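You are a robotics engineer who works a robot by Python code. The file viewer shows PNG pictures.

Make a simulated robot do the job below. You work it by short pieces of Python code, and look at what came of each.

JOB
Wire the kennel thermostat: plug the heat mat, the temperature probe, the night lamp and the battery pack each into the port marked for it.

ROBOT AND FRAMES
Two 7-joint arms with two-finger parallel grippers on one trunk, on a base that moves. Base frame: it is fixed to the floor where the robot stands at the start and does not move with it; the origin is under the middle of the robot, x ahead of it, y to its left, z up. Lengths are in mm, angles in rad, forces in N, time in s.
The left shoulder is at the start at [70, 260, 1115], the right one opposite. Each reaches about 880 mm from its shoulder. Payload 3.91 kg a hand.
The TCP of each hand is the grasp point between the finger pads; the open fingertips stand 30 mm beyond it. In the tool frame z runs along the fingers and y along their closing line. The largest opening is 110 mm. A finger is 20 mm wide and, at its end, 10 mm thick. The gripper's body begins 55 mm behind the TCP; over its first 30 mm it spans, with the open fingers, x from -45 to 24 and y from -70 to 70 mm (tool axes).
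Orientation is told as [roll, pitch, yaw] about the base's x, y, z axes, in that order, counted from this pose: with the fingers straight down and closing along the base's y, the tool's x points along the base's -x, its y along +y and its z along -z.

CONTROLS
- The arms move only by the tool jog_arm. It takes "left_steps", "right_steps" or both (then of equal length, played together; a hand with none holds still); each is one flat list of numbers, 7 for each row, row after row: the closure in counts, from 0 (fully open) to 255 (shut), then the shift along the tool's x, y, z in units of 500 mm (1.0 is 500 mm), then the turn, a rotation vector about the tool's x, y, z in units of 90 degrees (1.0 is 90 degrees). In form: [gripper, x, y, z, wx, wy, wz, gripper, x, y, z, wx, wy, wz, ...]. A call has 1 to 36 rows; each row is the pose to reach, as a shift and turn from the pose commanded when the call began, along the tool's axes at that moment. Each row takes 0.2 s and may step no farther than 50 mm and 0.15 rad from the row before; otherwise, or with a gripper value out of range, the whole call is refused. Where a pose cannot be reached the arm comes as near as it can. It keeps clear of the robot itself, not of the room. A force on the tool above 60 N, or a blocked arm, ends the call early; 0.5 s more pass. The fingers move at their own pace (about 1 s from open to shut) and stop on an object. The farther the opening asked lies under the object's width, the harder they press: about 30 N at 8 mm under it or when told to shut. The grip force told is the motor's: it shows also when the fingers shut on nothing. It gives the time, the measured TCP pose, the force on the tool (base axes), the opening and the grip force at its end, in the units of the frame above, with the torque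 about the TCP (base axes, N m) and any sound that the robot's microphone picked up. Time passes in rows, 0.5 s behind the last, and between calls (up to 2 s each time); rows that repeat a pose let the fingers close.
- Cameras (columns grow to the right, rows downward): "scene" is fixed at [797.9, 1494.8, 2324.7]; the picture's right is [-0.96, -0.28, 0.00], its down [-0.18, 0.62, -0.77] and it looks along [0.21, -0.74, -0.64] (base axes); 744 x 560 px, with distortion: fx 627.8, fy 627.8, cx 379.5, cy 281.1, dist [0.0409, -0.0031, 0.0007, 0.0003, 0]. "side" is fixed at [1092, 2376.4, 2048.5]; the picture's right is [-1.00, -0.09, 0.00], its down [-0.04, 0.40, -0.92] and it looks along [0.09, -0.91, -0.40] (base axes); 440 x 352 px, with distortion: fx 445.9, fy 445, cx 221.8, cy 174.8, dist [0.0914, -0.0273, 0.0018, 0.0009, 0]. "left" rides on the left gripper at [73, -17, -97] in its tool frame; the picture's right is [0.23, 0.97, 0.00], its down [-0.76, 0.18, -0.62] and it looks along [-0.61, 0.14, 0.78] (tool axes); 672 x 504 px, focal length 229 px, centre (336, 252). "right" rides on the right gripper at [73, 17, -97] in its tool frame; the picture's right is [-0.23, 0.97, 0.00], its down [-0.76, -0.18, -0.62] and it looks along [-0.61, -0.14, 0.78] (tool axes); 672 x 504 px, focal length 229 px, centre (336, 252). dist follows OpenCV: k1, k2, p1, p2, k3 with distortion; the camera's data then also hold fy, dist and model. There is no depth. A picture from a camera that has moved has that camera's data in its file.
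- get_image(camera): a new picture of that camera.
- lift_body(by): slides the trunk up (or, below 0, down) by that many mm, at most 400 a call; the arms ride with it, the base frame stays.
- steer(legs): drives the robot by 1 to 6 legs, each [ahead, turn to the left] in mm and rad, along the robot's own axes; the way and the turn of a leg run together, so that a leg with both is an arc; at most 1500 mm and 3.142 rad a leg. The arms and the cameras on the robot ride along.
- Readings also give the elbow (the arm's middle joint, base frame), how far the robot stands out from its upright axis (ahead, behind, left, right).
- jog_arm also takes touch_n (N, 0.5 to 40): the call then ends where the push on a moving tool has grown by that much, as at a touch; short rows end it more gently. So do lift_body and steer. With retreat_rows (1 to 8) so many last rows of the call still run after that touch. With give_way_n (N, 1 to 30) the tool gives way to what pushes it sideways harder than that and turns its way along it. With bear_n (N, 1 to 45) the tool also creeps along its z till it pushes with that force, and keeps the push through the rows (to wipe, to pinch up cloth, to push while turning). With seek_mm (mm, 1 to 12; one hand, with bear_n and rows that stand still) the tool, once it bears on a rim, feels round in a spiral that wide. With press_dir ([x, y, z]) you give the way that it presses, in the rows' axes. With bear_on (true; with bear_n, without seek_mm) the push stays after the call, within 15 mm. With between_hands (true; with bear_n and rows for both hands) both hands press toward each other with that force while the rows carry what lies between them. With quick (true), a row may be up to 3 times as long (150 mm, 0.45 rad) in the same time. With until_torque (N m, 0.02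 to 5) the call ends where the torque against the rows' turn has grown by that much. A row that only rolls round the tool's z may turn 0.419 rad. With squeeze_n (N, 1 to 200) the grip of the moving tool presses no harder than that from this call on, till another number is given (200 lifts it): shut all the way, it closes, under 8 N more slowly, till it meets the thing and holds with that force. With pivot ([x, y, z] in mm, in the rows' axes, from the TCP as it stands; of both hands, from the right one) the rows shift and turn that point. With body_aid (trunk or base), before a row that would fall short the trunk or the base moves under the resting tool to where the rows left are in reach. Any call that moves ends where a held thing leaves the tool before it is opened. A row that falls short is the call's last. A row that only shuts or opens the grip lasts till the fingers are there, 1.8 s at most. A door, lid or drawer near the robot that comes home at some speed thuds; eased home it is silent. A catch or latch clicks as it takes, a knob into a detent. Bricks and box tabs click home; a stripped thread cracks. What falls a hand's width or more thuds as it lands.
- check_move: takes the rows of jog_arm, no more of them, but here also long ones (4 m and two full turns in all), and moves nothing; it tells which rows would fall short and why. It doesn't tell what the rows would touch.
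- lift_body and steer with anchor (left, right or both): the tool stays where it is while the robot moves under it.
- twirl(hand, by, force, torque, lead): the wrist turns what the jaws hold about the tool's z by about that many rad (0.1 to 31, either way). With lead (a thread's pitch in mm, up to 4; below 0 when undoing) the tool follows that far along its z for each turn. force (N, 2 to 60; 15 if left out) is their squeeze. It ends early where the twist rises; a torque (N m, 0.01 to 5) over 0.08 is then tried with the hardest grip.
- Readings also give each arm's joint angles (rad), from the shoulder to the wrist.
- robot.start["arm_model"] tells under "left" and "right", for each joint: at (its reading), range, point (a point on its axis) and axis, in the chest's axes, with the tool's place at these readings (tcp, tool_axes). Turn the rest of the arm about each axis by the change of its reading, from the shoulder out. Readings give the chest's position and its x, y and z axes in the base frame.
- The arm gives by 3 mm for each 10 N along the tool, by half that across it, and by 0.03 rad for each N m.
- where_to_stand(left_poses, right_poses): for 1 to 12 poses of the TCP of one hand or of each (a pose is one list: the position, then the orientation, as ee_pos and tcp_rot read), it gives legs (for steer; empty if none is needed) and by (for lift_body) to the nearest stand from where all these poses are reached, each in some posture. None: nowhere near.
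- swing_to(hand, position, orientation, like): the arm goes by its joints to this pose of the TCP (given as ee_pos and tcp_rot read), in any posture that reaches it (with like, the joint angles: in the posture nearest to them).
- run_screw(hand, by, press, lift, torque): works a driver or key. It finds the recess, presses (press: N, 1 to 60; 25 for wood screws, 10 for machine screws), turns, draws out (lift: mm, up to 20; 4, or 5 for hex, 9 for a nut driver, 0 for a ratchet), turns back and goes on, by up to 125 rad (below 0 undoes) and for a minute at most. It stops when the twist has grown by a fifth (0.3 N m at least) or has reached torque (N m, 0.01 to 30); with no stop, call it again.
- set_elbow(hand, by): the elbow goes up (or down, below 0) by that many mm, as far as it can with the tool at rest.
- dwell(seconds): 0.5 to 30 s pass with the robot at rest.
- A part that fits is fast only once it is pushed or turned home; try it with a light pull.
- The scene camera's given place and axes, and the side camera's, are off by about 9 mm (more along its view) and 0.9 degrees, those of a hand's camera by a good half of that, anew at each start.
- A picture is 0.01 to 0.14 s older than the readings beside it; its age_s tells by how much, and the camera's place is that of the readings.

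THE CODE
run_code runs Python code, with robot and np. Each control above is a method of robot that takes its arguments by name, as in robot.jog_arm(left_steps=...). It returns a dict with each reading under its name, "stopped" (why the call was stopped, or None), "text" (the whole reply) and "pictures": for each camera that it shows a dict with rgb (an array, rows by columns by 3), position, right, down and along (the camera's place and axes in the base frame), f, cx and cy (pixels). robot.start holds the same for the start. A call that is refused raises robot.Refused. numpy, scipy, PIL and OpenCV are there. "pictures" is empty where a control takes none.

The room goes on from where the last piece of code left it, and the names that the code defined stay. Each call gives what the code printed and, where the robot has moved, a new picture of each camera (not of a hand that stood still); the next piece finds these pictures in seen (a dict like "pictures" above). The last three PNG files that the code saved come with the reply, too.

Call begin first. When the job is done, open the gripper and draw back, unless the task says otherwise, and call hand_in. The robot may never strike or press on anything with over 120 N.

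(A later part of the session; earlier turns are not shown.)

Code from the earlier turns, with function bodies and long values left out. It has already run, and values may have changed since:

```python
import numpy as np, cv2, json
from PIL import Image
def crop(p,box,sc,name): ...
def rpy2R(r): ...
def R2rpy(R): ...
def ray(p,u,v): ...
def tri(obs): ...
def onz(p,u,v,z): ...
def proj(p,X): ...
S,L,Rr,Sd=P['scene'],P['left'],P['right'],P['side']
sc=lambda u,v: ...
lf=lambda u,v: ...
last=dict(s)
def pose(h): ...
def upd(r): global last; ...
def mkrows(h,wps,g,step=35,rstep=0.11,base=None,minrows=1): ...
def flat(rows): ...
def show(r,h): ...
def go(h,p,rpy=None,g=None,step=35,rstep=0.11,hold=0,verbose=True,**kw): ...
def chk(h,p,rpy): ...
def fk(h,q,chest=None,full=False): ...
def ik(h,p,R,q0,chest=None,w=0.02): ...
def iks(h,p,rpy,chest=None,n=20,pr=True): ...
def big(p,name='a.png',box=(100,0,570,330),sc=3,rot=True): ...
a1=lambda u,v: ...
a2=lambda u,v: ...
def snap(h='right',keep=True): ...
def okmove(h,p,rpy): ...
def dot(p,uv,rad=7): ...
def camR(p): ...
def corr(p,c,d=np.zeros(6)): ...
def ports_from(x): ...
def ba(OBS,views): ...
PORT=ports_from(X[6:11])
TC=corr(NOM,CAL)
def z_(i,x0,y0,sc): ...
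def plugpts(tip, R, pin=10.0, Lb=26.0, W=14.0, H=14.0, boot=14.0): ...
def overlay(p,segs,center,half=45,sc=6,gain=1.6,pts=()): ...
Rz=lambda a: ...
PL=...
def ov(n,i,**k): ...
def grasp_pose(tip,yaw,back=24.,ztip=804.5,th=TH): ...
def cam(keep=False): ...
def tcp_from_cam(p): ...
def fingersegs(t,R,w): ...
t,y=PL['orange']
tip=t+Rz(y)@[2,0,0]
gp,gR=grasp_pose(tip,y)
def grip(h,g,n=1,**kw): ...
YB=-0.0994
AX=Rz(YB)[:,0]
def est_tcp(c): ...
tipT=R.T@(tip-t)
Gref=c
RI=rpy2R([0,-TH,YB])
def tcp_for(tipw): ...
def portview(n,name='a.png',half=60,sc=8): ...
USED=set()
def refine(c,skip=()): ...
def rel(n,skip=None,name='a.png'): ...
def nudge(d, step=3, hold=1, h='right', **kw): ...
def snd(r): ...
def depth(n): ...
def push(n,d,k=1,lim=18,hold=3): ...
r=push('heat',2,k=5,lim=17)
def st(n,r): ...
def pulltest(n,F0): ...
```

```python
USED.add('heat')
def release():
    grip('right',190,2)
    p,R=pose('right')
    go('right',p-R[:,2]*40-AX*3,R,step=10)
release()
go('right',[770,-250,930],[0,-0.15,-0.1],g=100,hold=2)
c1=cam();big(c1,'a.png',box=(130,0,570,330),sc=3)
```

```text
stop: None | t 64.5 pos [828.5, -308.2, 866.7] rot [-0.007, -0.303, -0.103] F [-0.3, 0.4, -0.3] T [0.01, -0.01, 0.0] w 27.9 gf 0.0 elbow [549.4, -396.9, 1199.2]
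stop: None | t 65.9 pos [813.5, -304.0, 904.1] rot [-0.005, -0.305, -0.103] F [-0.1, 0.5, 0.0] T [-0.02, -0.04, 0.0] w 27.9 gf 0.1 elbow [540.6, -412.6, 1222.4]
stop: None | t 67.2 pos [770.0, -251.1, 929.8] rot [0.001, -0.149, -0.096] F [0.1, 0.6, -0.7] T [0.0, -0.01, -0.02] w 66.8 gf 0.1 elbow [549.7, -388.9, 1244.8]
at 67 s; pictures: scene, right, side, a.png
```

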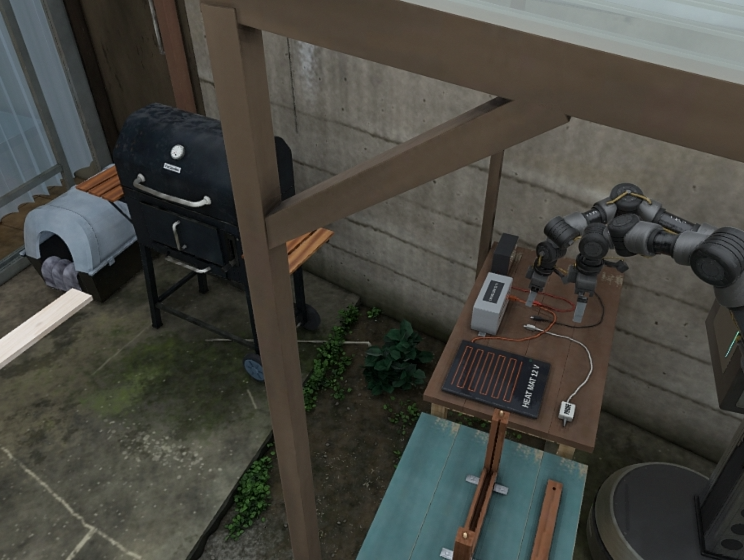

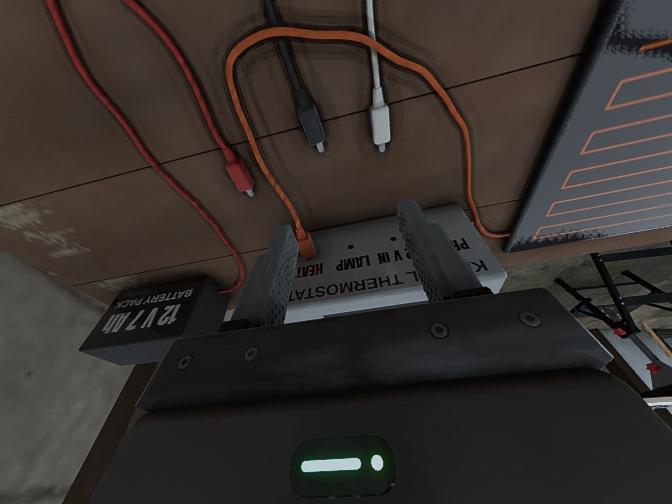

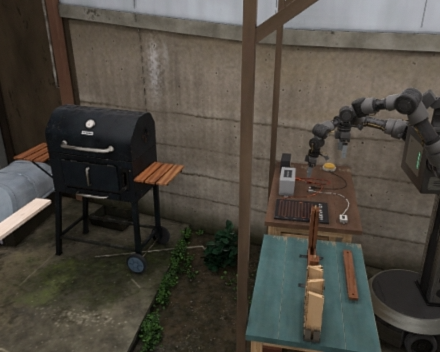

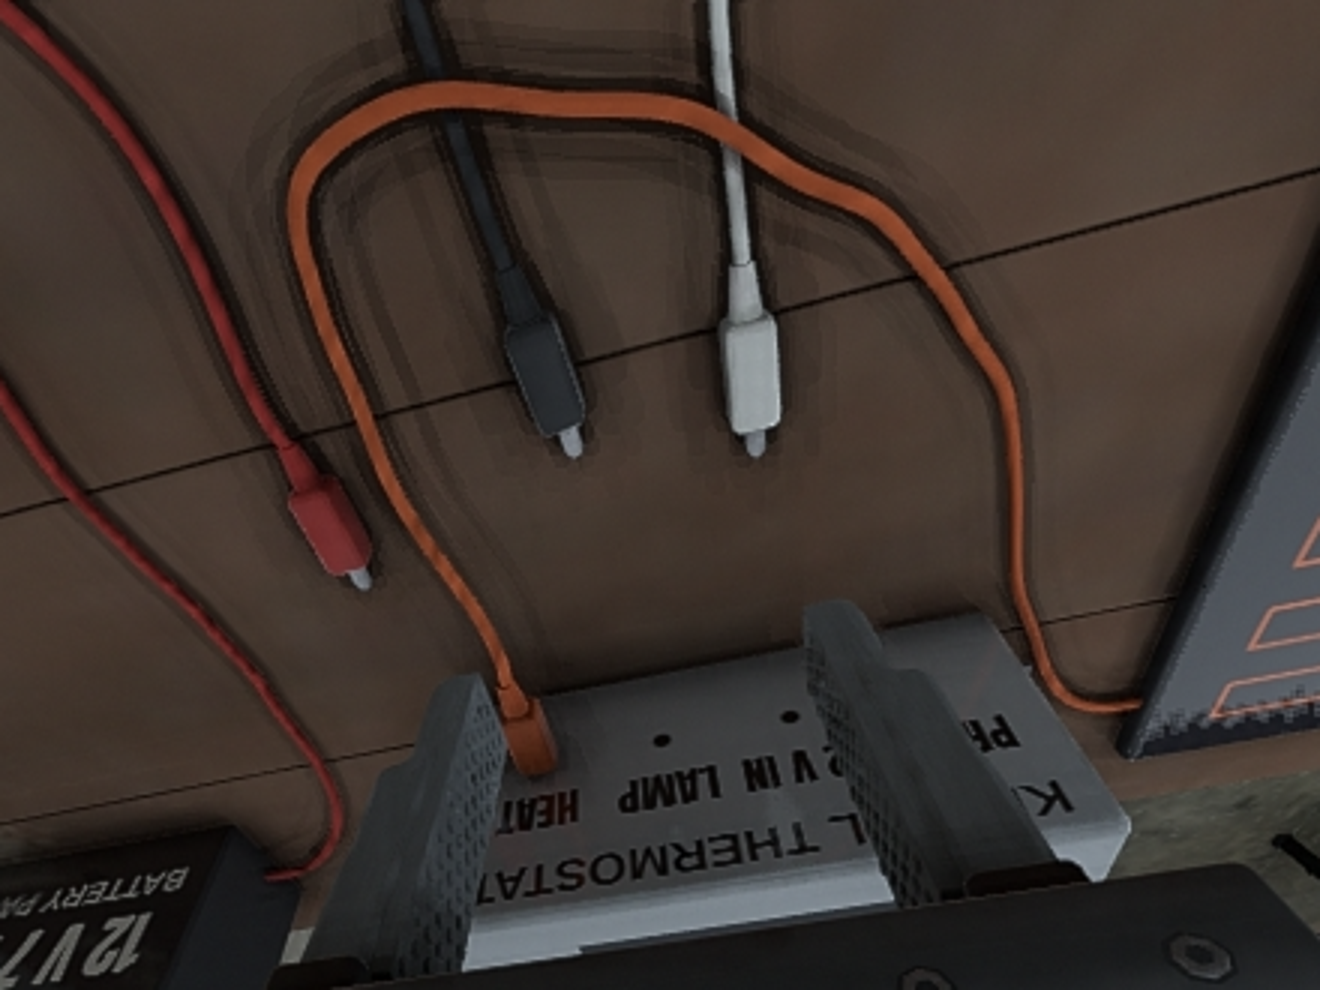

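```python
def hover(n,g=180,via=70):
    global tip,y,gp,gR
    t,y=PL[n];tip=t+Rz(y)@[2,0,0]
    gp,gR=grasp_pose(tip,y);gp=gp+[0,0,-0.5]
    go('right',gp+[0,0,via],gR,g=g,hold=1)
    go('right',gp+[0,0,25],gR,step=15,hold=2)
    c=cam()
    Image.fromarray(overlay(c,plugpts(tip,Rz(y),W=13,H=13)+fingersegs(*tcp_from_cam(c),last['right_grip_width']),proj(c,tip-[20,0,-10]),half=90,sc=5)).save('a.png')
    return c
c=hover('white')
```

```text
stop: None | t 67.9 pos [746.5, -208.5, 904.4] rot [0.001, -0.299, -0.11] F [0.5, 0.0, -0.1] T [0.04, -0.01, -0.02] w 31.7 gf 0.1 elbow [549.4, -391.5, 1226.1]
stop: None | t 69.4 pos [746.4, -208.3, 856.8] rot [0.002, -0.298, -0.11] F [-0.2, 0.2, -0.5] T [-0.02, -0.02, 0.03] w 31.7 gf 0.1 elbow [556.1, -386.2, 1199.1]
at 69 s; pictures: scene, right, side, a.png
```

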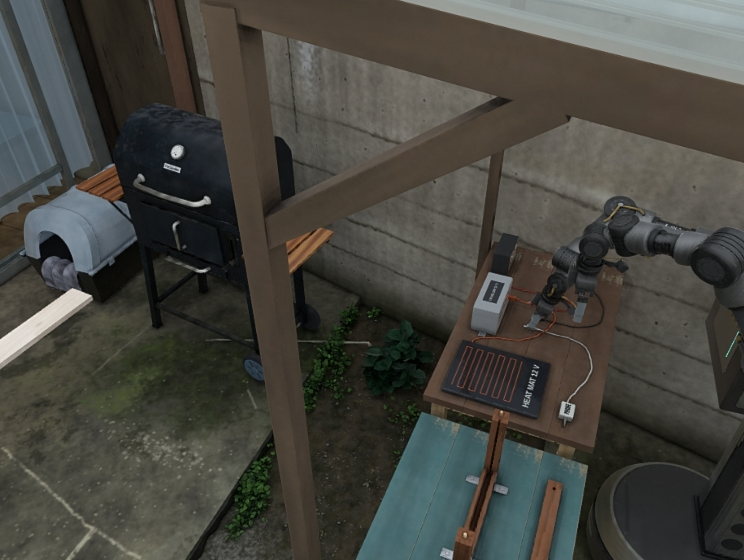

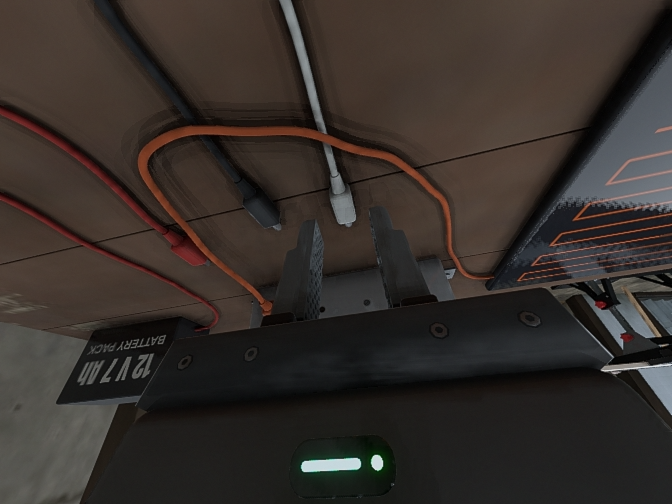

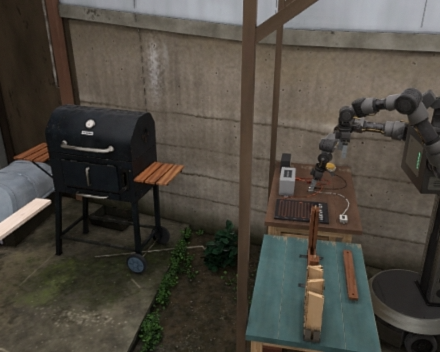

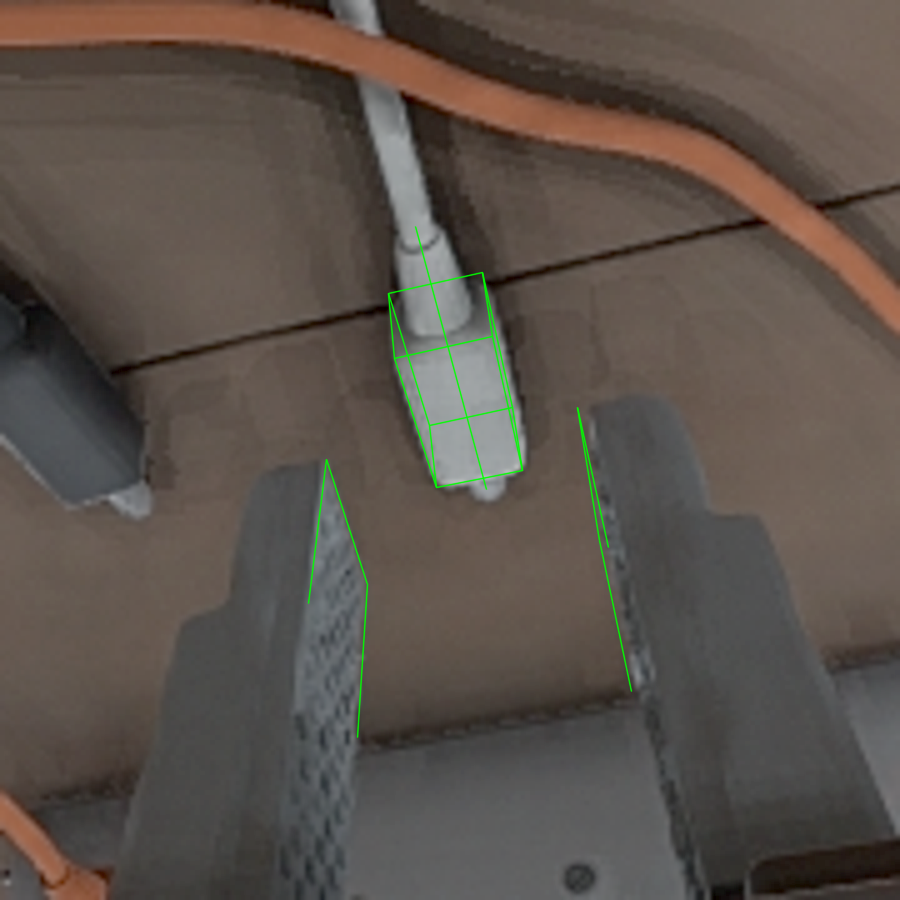

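```python
tipT0=tipT.copy()
def take():
    global tipT
    r=go('right',gp,gR,step=6,hold=1,touch_n=4)
    if r['stopped']:return None
    r=grip('right',255,3)
    c=cam();t,R=est_tcp(c);tipT=R.T@(tip-t);print('tipT',tipT.round(2));tipT[1]=0
    Image.fromarray(np.hstack([overlay(k,[],proj(TC,tipT0)-[0,15],half=40,sc=8,pts=[tcp_from_cam(k)[0]+tcp_from_cam(k)[1]@tt]) for k,tt in((Gref,tipT0),(c,tipT))])).save('b.png')
    return c
c=take()
if c is not None and 11<last['right_grip_width']<15:
    t,R=pose('right')
    go('right',t+[4,0,12],gR,step=6)
    go('right',tcp_for(PORT['probe']-AX*25),RI,step=10,hold=2)
    e,c=rel('probe',skip=())
```

```text
stop: None | t 70.8 pos [747.0, -207.8, 832.2] rot [0.002, -0.298, -0.11] F [-0.5, -1.0, -0.2] T [-0.01, 0.0, -0.05] w 31.7 gf 0.1 elbow [557.2, -382.0, 1180.0]
stop: None | t 72.0 pos [747.1, -209.2, 832.1] rot [-0.004, -0.301, -0.103] F [-0.6, 0.4, 0.9] T [0.0, -0.06, 0.05] w 13.0 gf 30.0 elbow [554.4, -380.9, 1181.1]
tipT [-23.02   0.73  33.91]
stop: None | t 72.9 pos [748.0, -209.5, 843.7] rot [-0.001, -0.3, -0.104] F [0.0, 0.3, -0.3] T [0.01, 0.02, -0.02] w 13.1 gf 0.6 elbow [554.8, -380.3, 1189.3]
stop: None | t 75.4 pos [807.3, -167.2, 868.0] rot [-0.003, -0.301, -0.104] F [-0.4, -0.9, -0.3] T [-0.02, 0.0, -0.01] w 12.6 gf 29.7 elbow [575.0, -317.7, 1196.0]
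refine ['lamp', '12v', 'probe'] [ 0.242  0.057  0.333 -0.    -0.001 -0.   ] cost 24.4
tip-port [-23.23   0.93   2.61] rpy [-0.003 -0.3   -0.105]
at 75 s; pictures: scene, right, side, b.png, a.png
```

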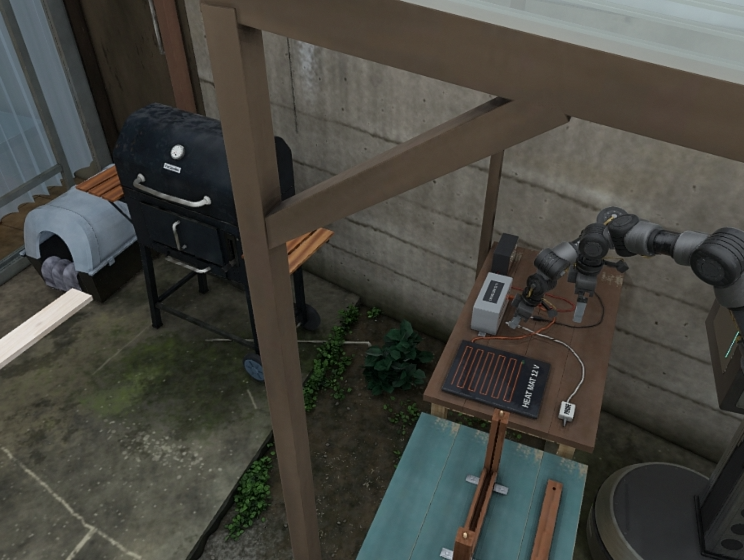

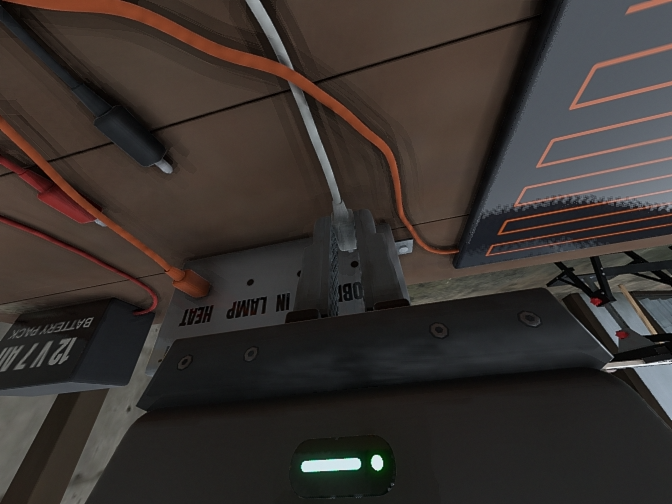

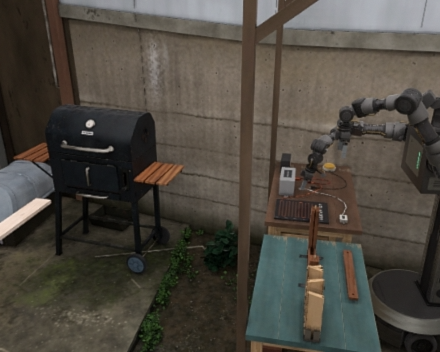

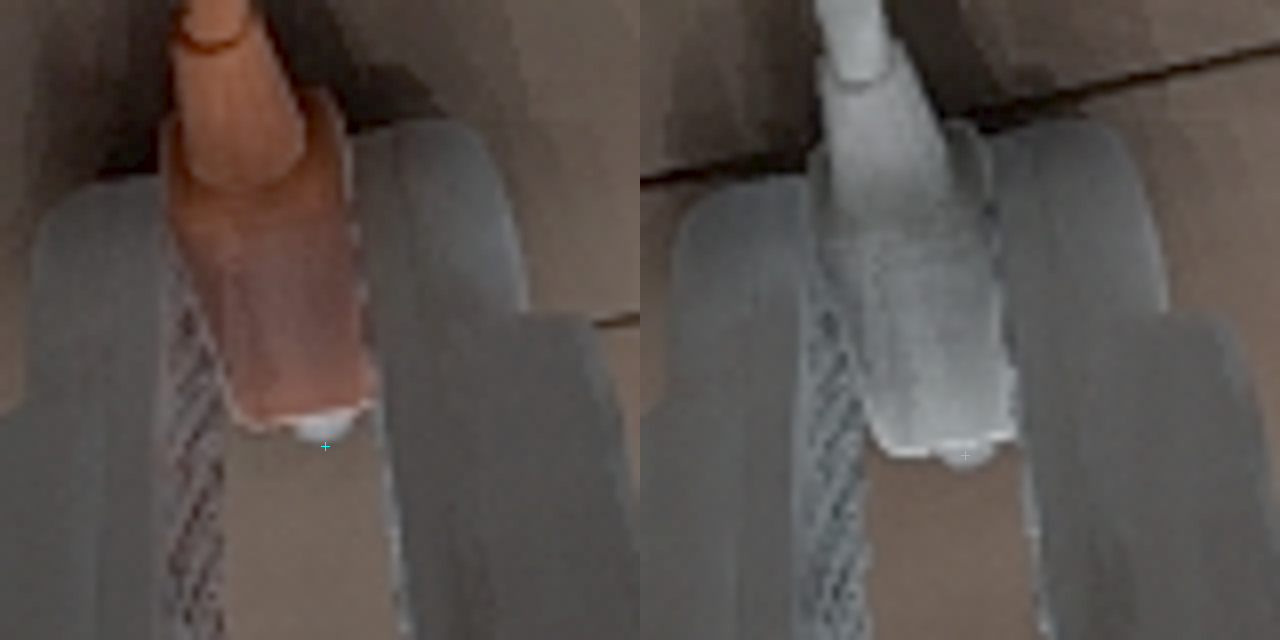

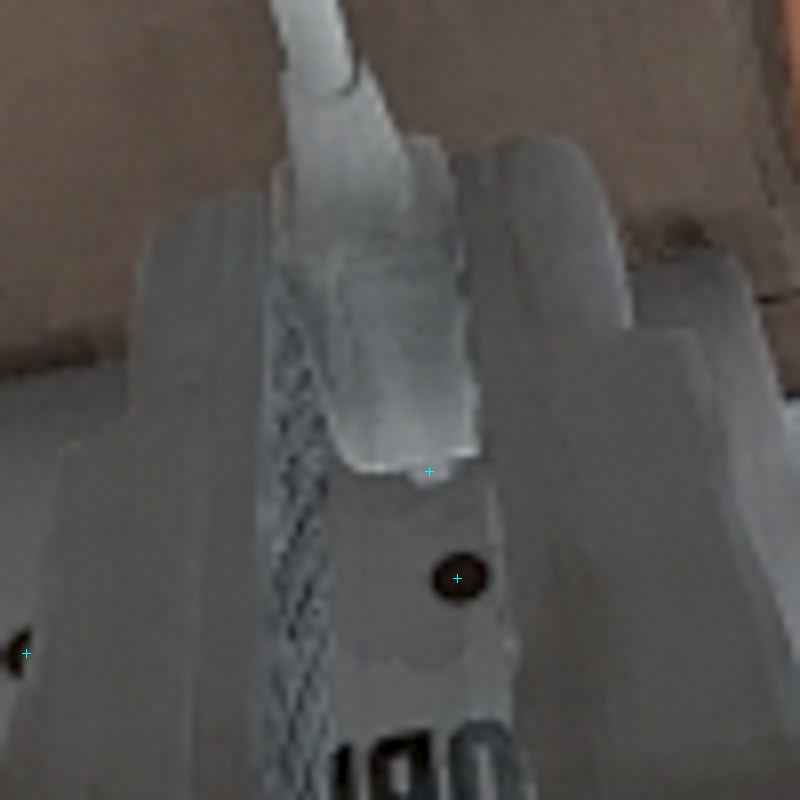

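```python
tipT=tipT+1.45*TC['down'];tipT[1]=0;print(tipT)
e,c=rel('probe',skip=('12v',),name='b.png')
nudge(np.array([-6,0,0])-e,step=5,hold=2,touch_n=3)
e,c=rel('probe',skip=('12v',))
```

```text
[-24.12935016   0.          33.01431598]
refine ['lamp', 'probe'] [-0.271  0.12   0.125 -0.    -0.    -0.   ] cost 0.2
tip-port [-22.67   0.61   3.92] rpy [-0.003 -0.3   -0.105]
stop: None | t 77.0 pos [824.5, -169.3, 862.1] rot [-0.003, -0.301, -0.104] F [-0.7, 0.0, 0.6] T [0.03, 0.0, -0.01] w 12.6 gf 30.1 elbow [578.8, -304.7, 1190.5]
refine ['lamp', 'probe'] [-1.528  0.313  0.51   0.    -0.002  0.003] cost 5.6
tip-port [-5.97 -0.37 -0.58] rpy [-0.001 -0.299 -0.109]
at 77 s; pictures: scene, right, side, b.png, a.png
```

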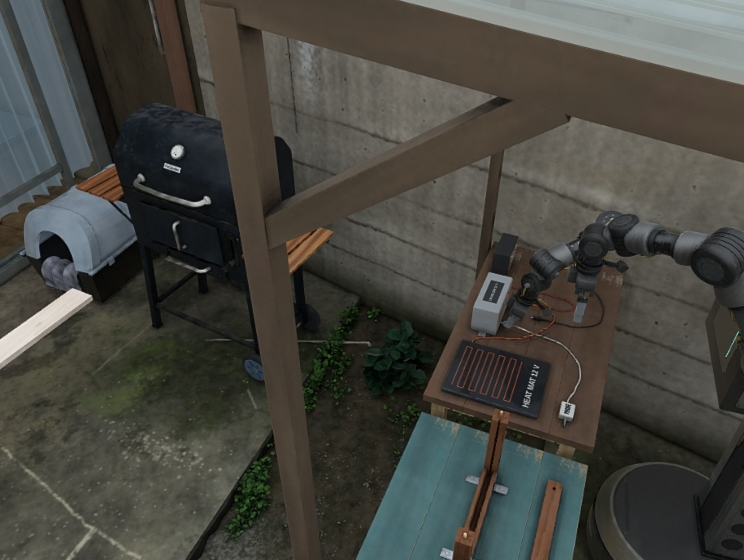

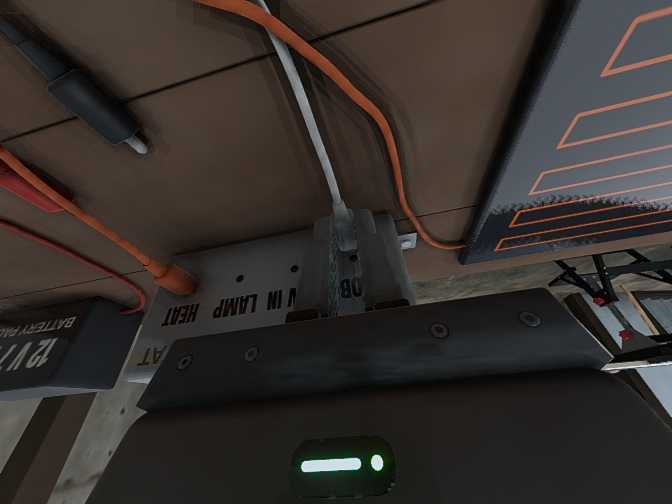

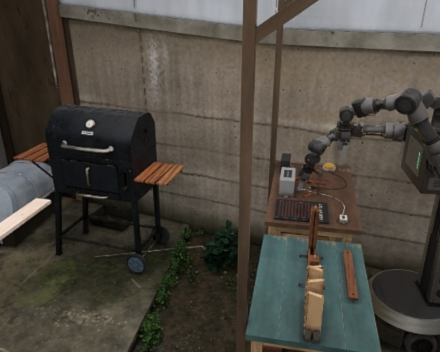

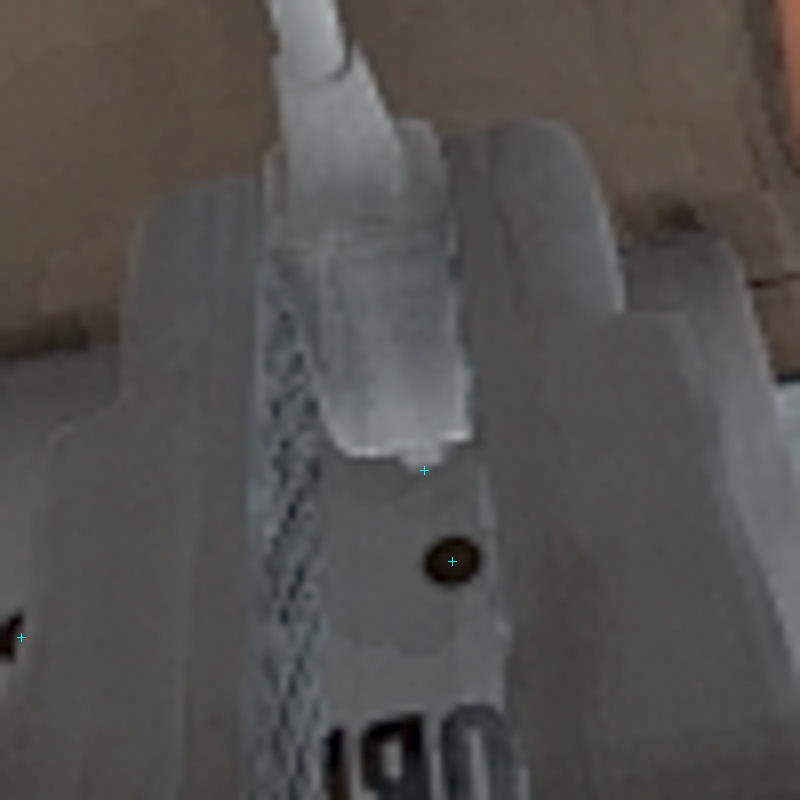

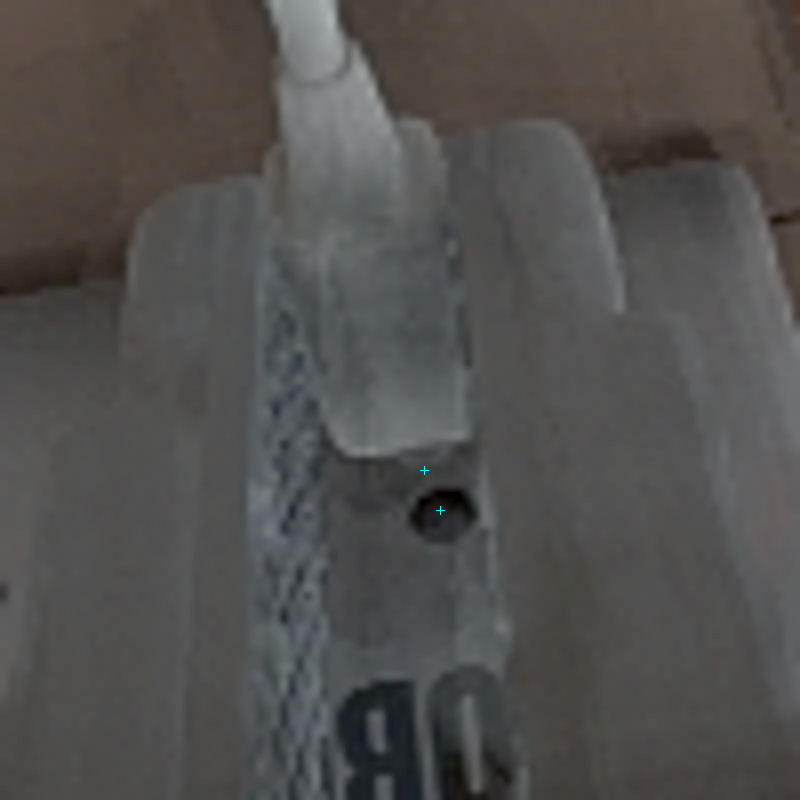

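```python
nudge([2.5,0.5,1.0],step=1,hold=2,touch_n=3)
e,c=rel('probe',skip=(),name='b.png')
r=nudge([-e[0]+4,0,0],step=1,hold=3,touch_n=4);st('probe',r)
e,c=rel('probe')
sc2=robot.get_image(camera='scene')['pictures']['scene']
Image.fromarray(np.hstack([cv2.resize(k['rgb'][290:440,470:620],None,fx=4.5,fy=4.5,interpolation=cv2.INTER_CUBIC) for k in (S,sc2)])).save('c.png')
```

```text
stop: None | t 78.2 pos [827.7, -168.7, 863.6] rot [-0.003, -0.301, -0.104] F [-0.2, 0.9, -0.6] T [0.01, -0.03, -0.01] w 12.6 gf 29.9 elbow [578.9, -303.2, 1189.7]
refine ['lamp', '12v', 'probe'] [-1.232e+00  5.730e-01  2.599e+00 -0.000e+00 -1.000e-03  3.000e-03] cost 16.0
tip-port [-1.96 -1.23 -0.56] rpy [-0.001 -0.3   -0.106]
stop: stopped in row 7 (right hand): the force on the tool changed by as much as was asked; the commanded pose now lies on the row's line, as far along as the tool got | t 80.2 pos [832.7, -168.1, 864.8] rot [-0.004, -0.304, -0.105] F [-0.1, -1.2, 1.5] T [-0.02, -0.07, -0.02] w 12.6 gf 30.1 elbow [579.2, -297.7, 1189.5]
[1.8 2.6 1. ] F [ 0.  -1.2  1.5] stopped in row 7 (right hand): the force on the tool changed by as much as was asked; the commanded pose now lies on the row's line, as far along as the tool got []
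refine ['lamp', '12v'] [ 0.163  0.683  0.617 -0.001  0.001 -0.   ] cost 1.4
tip-port [ 1.2  -0.21  1.48] rpy [-0.004 -0.304 -0.105]
at 80 s; pictures: scene, right, side, b.png, a.png, c.png
```

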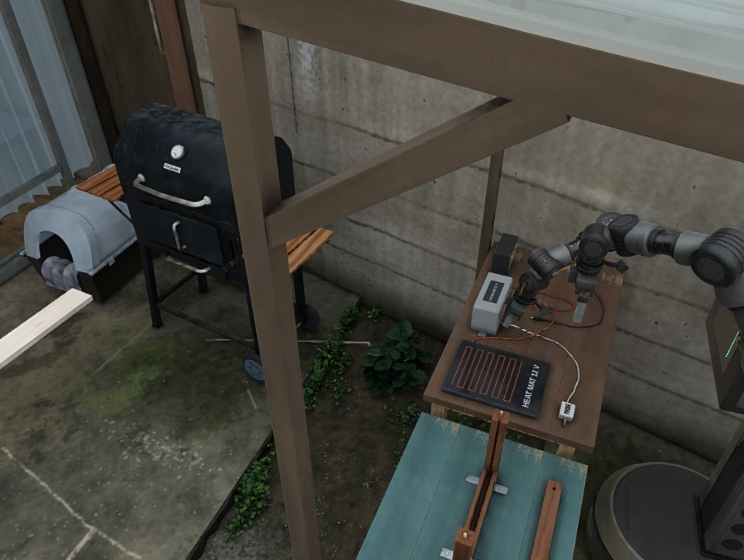

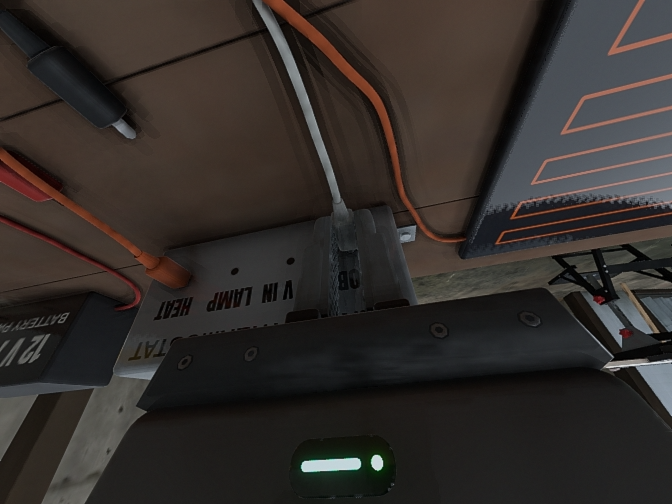

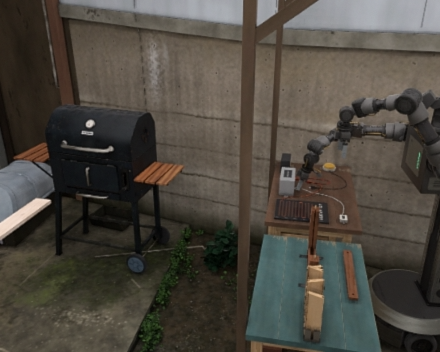

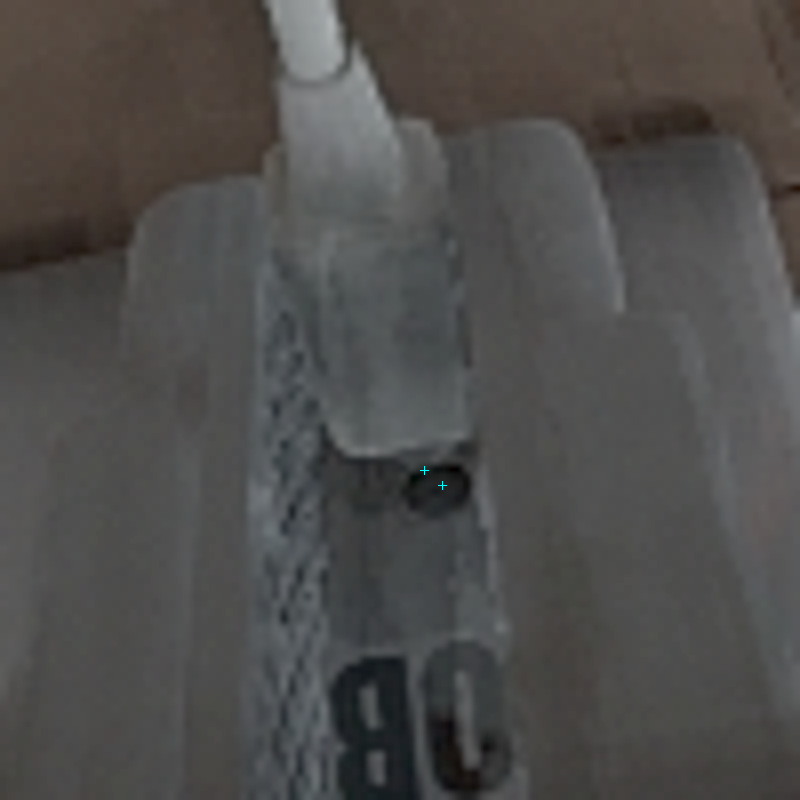

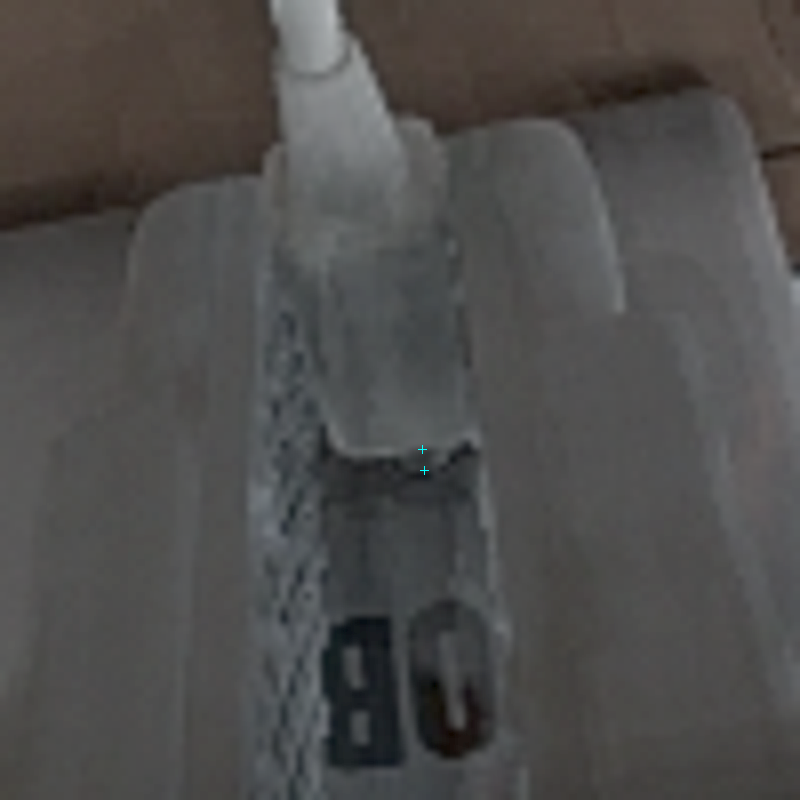

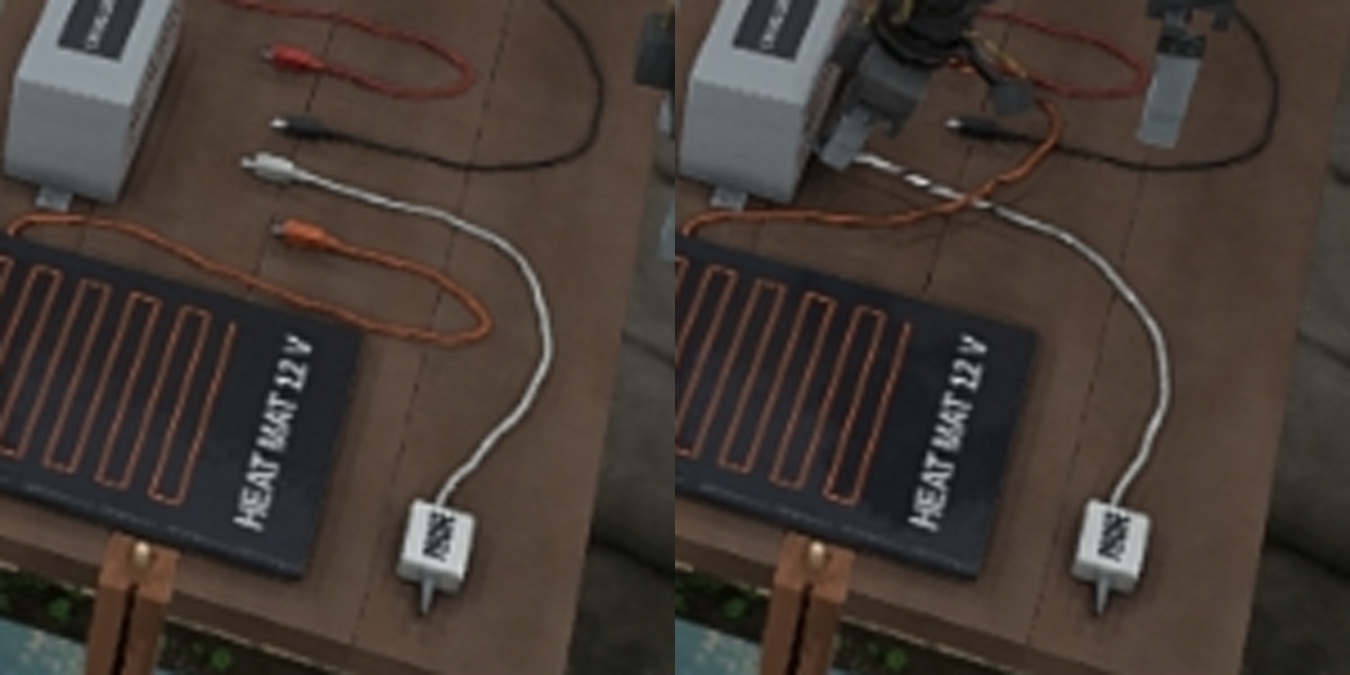

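```python
nudge([0,-0.3,0.3],step=1,hold=1,verbose=False)
r=push('probe',2,k=10,lim=15)
e,c=rel('probe')
```

```text
[1.7 1.5 1. ] F [-3.3 -0.   3.2] T [0.05, 0.01, -0.01] None []
[2.1 0.7 1.8] F [-5.1 -1.   2.9] T [0.0, 0.02, -0.01] None []
[3.6 1.9 2.4] F [-7.4 -1.2  2.7] T [-0.04, 0.07, -0.06] None []
[3.8 1.6 1.1] F [-9.1 -0.3  3.1] T [0.01, 0.15, 0.02] None []
[6.8 1.2 2.3] F [-8.3  0.4  2.9] T [0.05, 0.13, -0.04] None []
[ 6.9 -0.   1. ] F [-8.2 -0.5  2.9] T [0.02, 0.13, 0.01] None ['heard: snap']
[7.  0.  0.9] F [-11.3  -1.    3.3] T [0.02, 0.21, 0.01] None []
[7.1 0.  0.9] F [-17.    0.5   3.2] T [0.03, 0.41, 0.09] None []
refine ['lamp', '12v'] [-0.421 -0.778  0.043  0.001 -0.     0.   ] cost 1.0
tip-port [ 9.01 -0.38  1.44] rpy [-0.004 -0.28  -0.1  ]
at 89 s; pictures: scene, right, side, a.png
```

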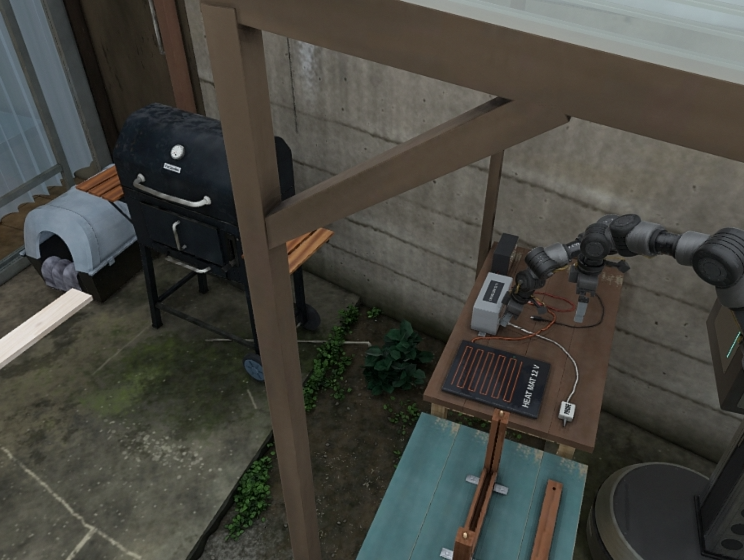

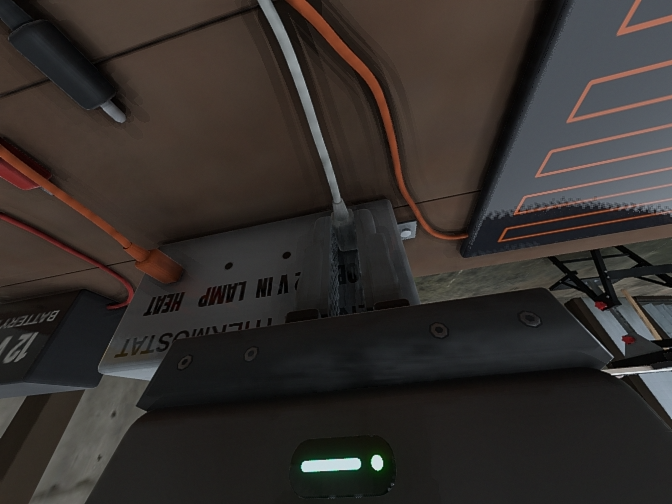

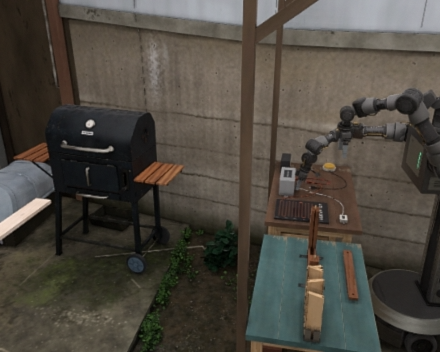

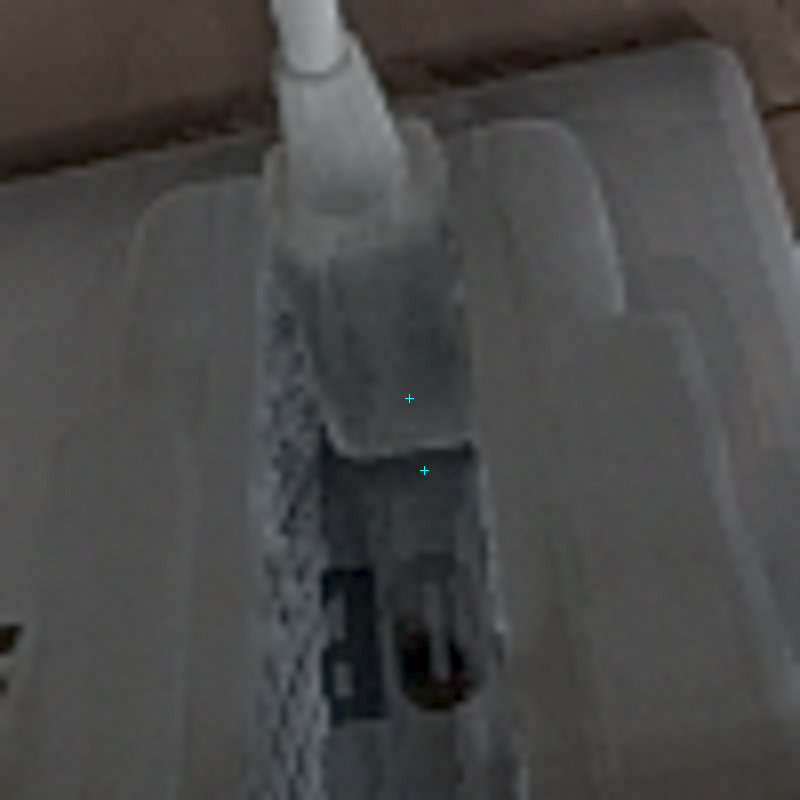

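```python
pulltest('probe',17)
USED.add('probe')
release()
go('right',[770,-240,930],[0,-0.2,-0.05],g=180,hold=1)
c1=cam();big(c1,'b.png',box=(130,0,570,330),sc=3)
c=hover('black')
```

```text
[ 6.9 -0.1  0.9] F [-2.8  0.3  2.5] None []
[ 6.9 -0.1  1. ] F [-1.2  1.3  2.6] None []
[6.9 0.  1. ] F [-0.2  0.6  2.6] None []
[6.8 0.  1. ] F [1.9 1.2 2.8] None []
[6.9 0.  1. ] F [-1.9 -0.2  2.9] None []
stop: None | t 96.0 pos [840.6, -168.9, 863.6] rot [-0.003, -0.3, -0.103] F [-0.2, 0.6, 0.0] T [0.0, 0.03, 0.01] w 27.9 gf 0.1 elbow [577.2, -288.4, 1185.5]
stop: None | t 97.4 pos [825.8, -169.1, 902.3] rot [-0.003, -0.3, -0.103] F [0.9, -0.2, -0.8] T [-0.02, -0.01, -0.02] w 27.9 gf 0.1 elbow [575.0, -308.2, 1209.7]
stop: None | t 98.7 pos [771.5, -239.9, 928.6] rot [0.003, -0.197, -0.056] F [0.1, -0.3, -0.8] T [-0.01, 0.01, -0.03] w 31.6 gf 0.1 elbow [547.4, -392.7, 1237.7]
stop: None | t 99.6 pos [726.4, -262.4, 903.8] rot [0.0, -0.303, -0.007] F [-0.1, 1.8, -0.5] T [0.0, -0.02, 0.02] w 31.6 gf 0.1 elbow [520.9, -448.5, 1224.7]
stop: None | t 100.9 pos [725.8, -263.5, 858.7] rot [0.001, -0.301, -0.006] F [-0.5, 0.2, -0.2] T [0.0, 0.0, -0.01] w 31.6 gf 0.0 elbow [522.3, -442.4, 1196.9]
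at 101 s; pictures: scene, right, side, b.png, a.png
```

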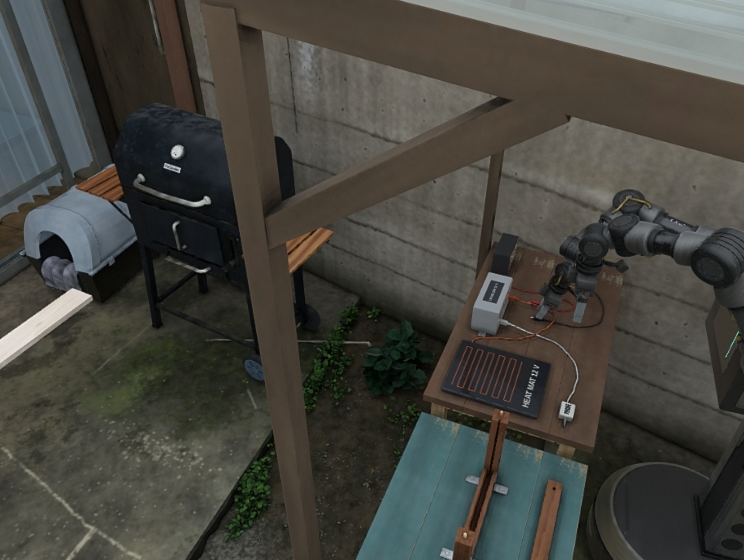

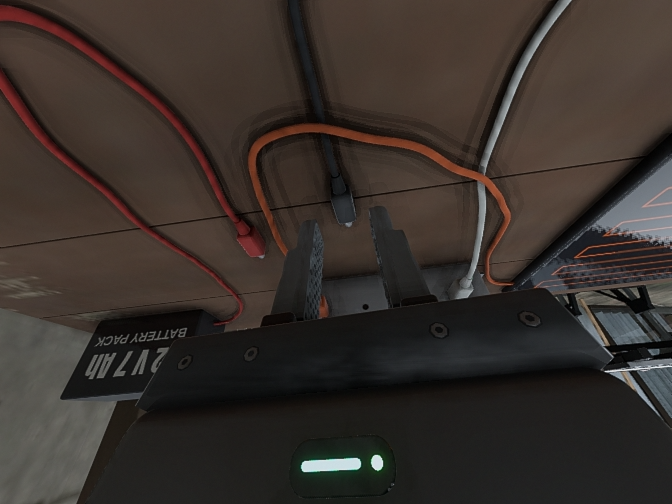

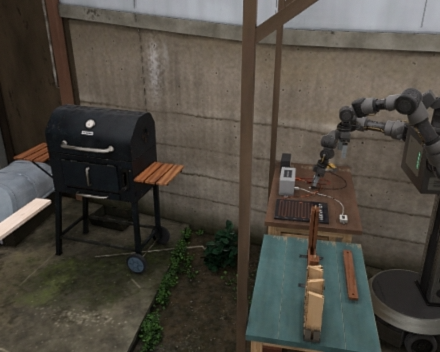

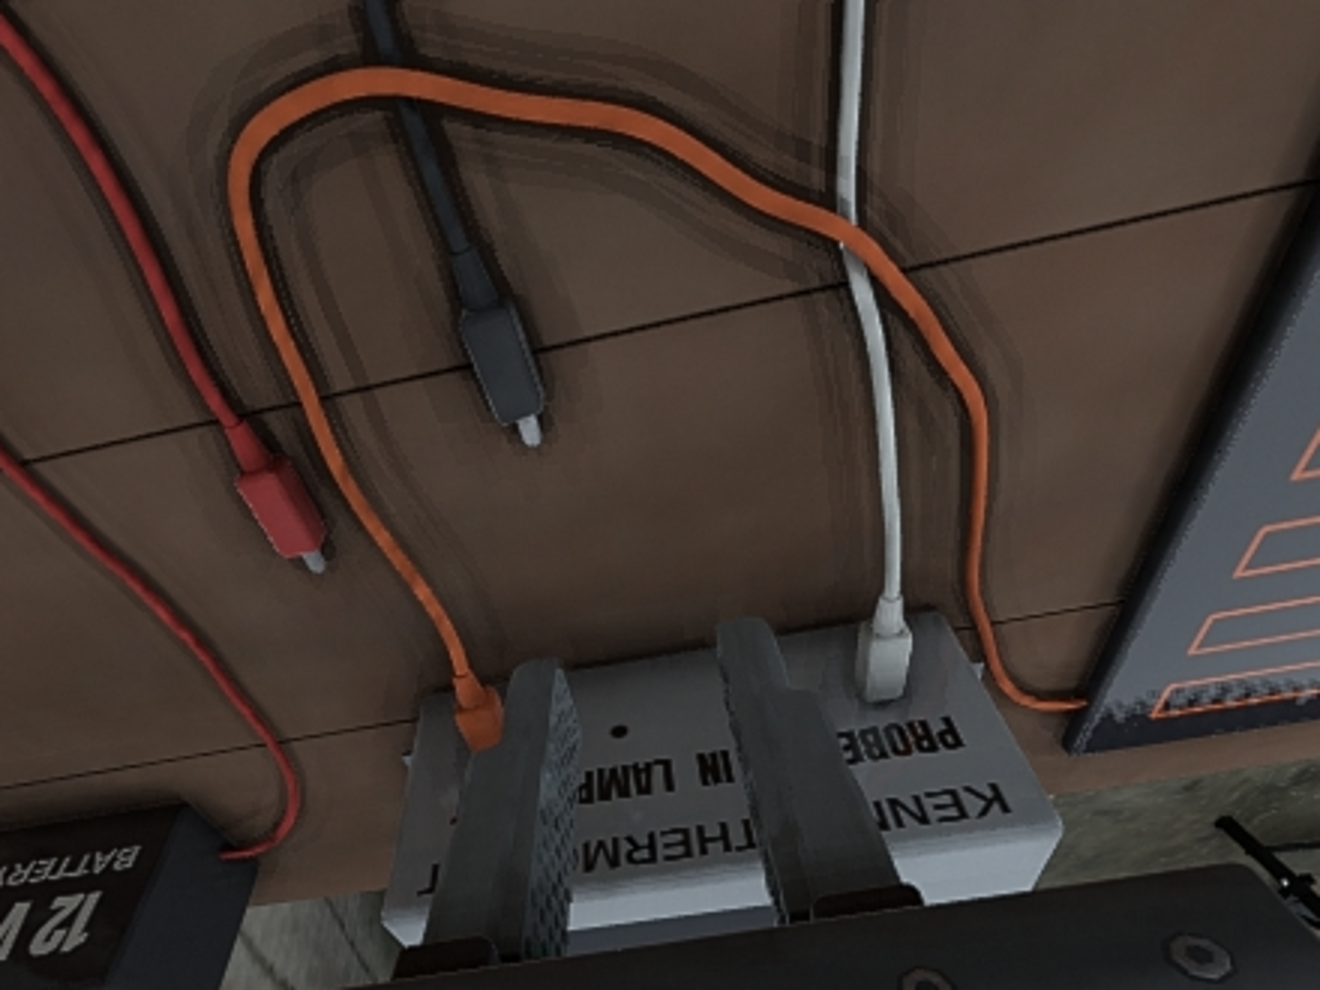

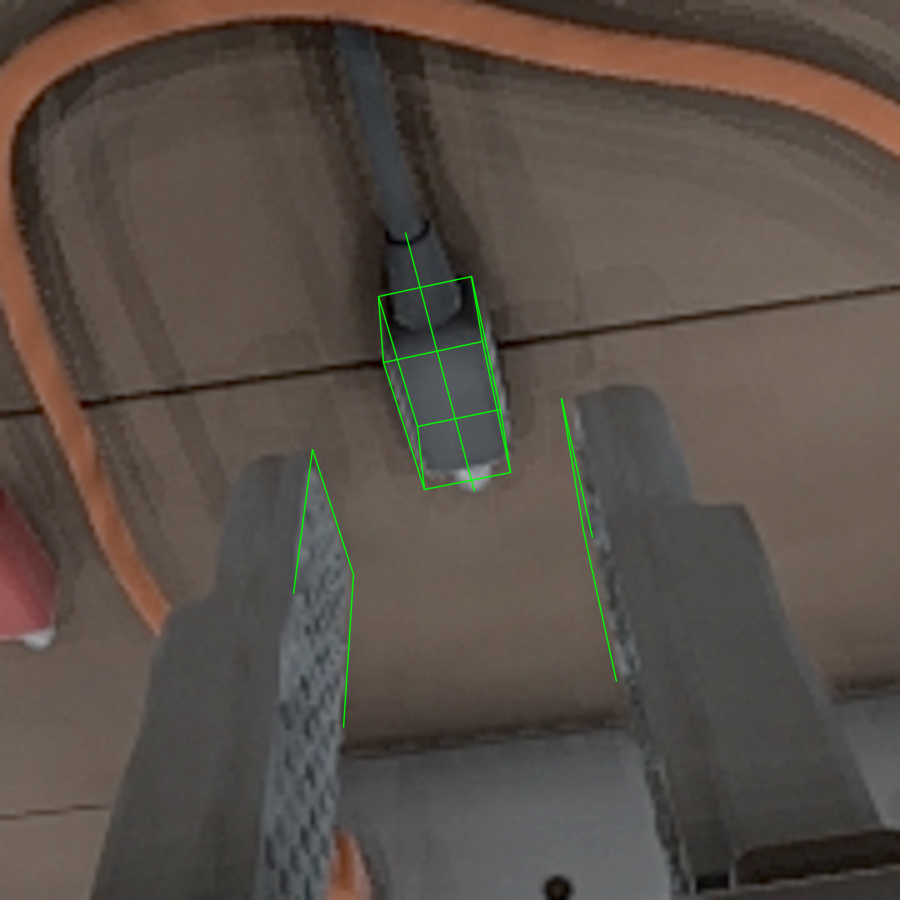

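```python
c=take()
if c is not None and 11<last['right_grip_width']<15:
    t,R=pose('right')
    go('right',t+[5,0,10],gR,step=6)
    go('right',tcp_for(PORT['lamp']-AX*45+[0,0,-5]),RI,step=10)
    go('right',tcp_for(PORT['lamp']-AX*20),RI,step=8,hold=2,touch_n=4)
    e,c=rel('lamp',skip=())
```

```text
stop: None | t 102.5 pos [729.7, -261.8, 832.2] rot [0.001, -0.301, -0.006] F [-0.4, -0.5, 0.0] T [-0.01, -0.01, -0.01] w 31.6 gf 0.0 elbow [528.7, -436.9, 1177.5]
stop: None | t 103.7 pos [729.7, -262.6, 832.5] rot [0.001, -0.301, -0.006] F [-0.3, -0.2, -0.8] T [-0.01, -0.01, -0.02] w 13.1 gf 30.4 elbow [526.5, -439.9, 1179.9]
tipT [-21.92   0.39  33.82]
stop: None | t 104.6 pos [733.4, -262.9, 843.3] rot [-0.004, -0.298, -0.009] F [-0.5, 0.5, 0.3] T [0.0, 0.01, -0.01] w 13.1 gf 30.0 elbow [530.7, -437.8, 1184.0]
stop: None | t 106.0 pos [779.8, -257.4, 860.4] rot [0.001, -0.295, -0.098] F [-0.1, 0.7, -0.7] T [-0.01, 0.01, 0.03] w 13.1 gf 30.0 elbow [545.3, -404.3, 1195.3]
stop: None | t 107.5 pos [802.0, -261.4, 863.2] rot [-0.002, -0.306, -0.099] F [0.3, -0.5, 0.6] T [0.0, 0.03, 0.0] w 13.1 gf 29.8 elbow [550.5, -391.5, 1193.1]
refine ['lamp', '12v'] [ 7.460e-01  2.190e-01  1.026e+00 -0.000e+00  1.000e-03 -1.000e-03] cost 3.2
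tip-port [-19.85  -1.24  -2.11] rpy [-0.003 -0.306 -0.1  ]
at 108 s; pictures: scene, right, side, b.png, a.png
```

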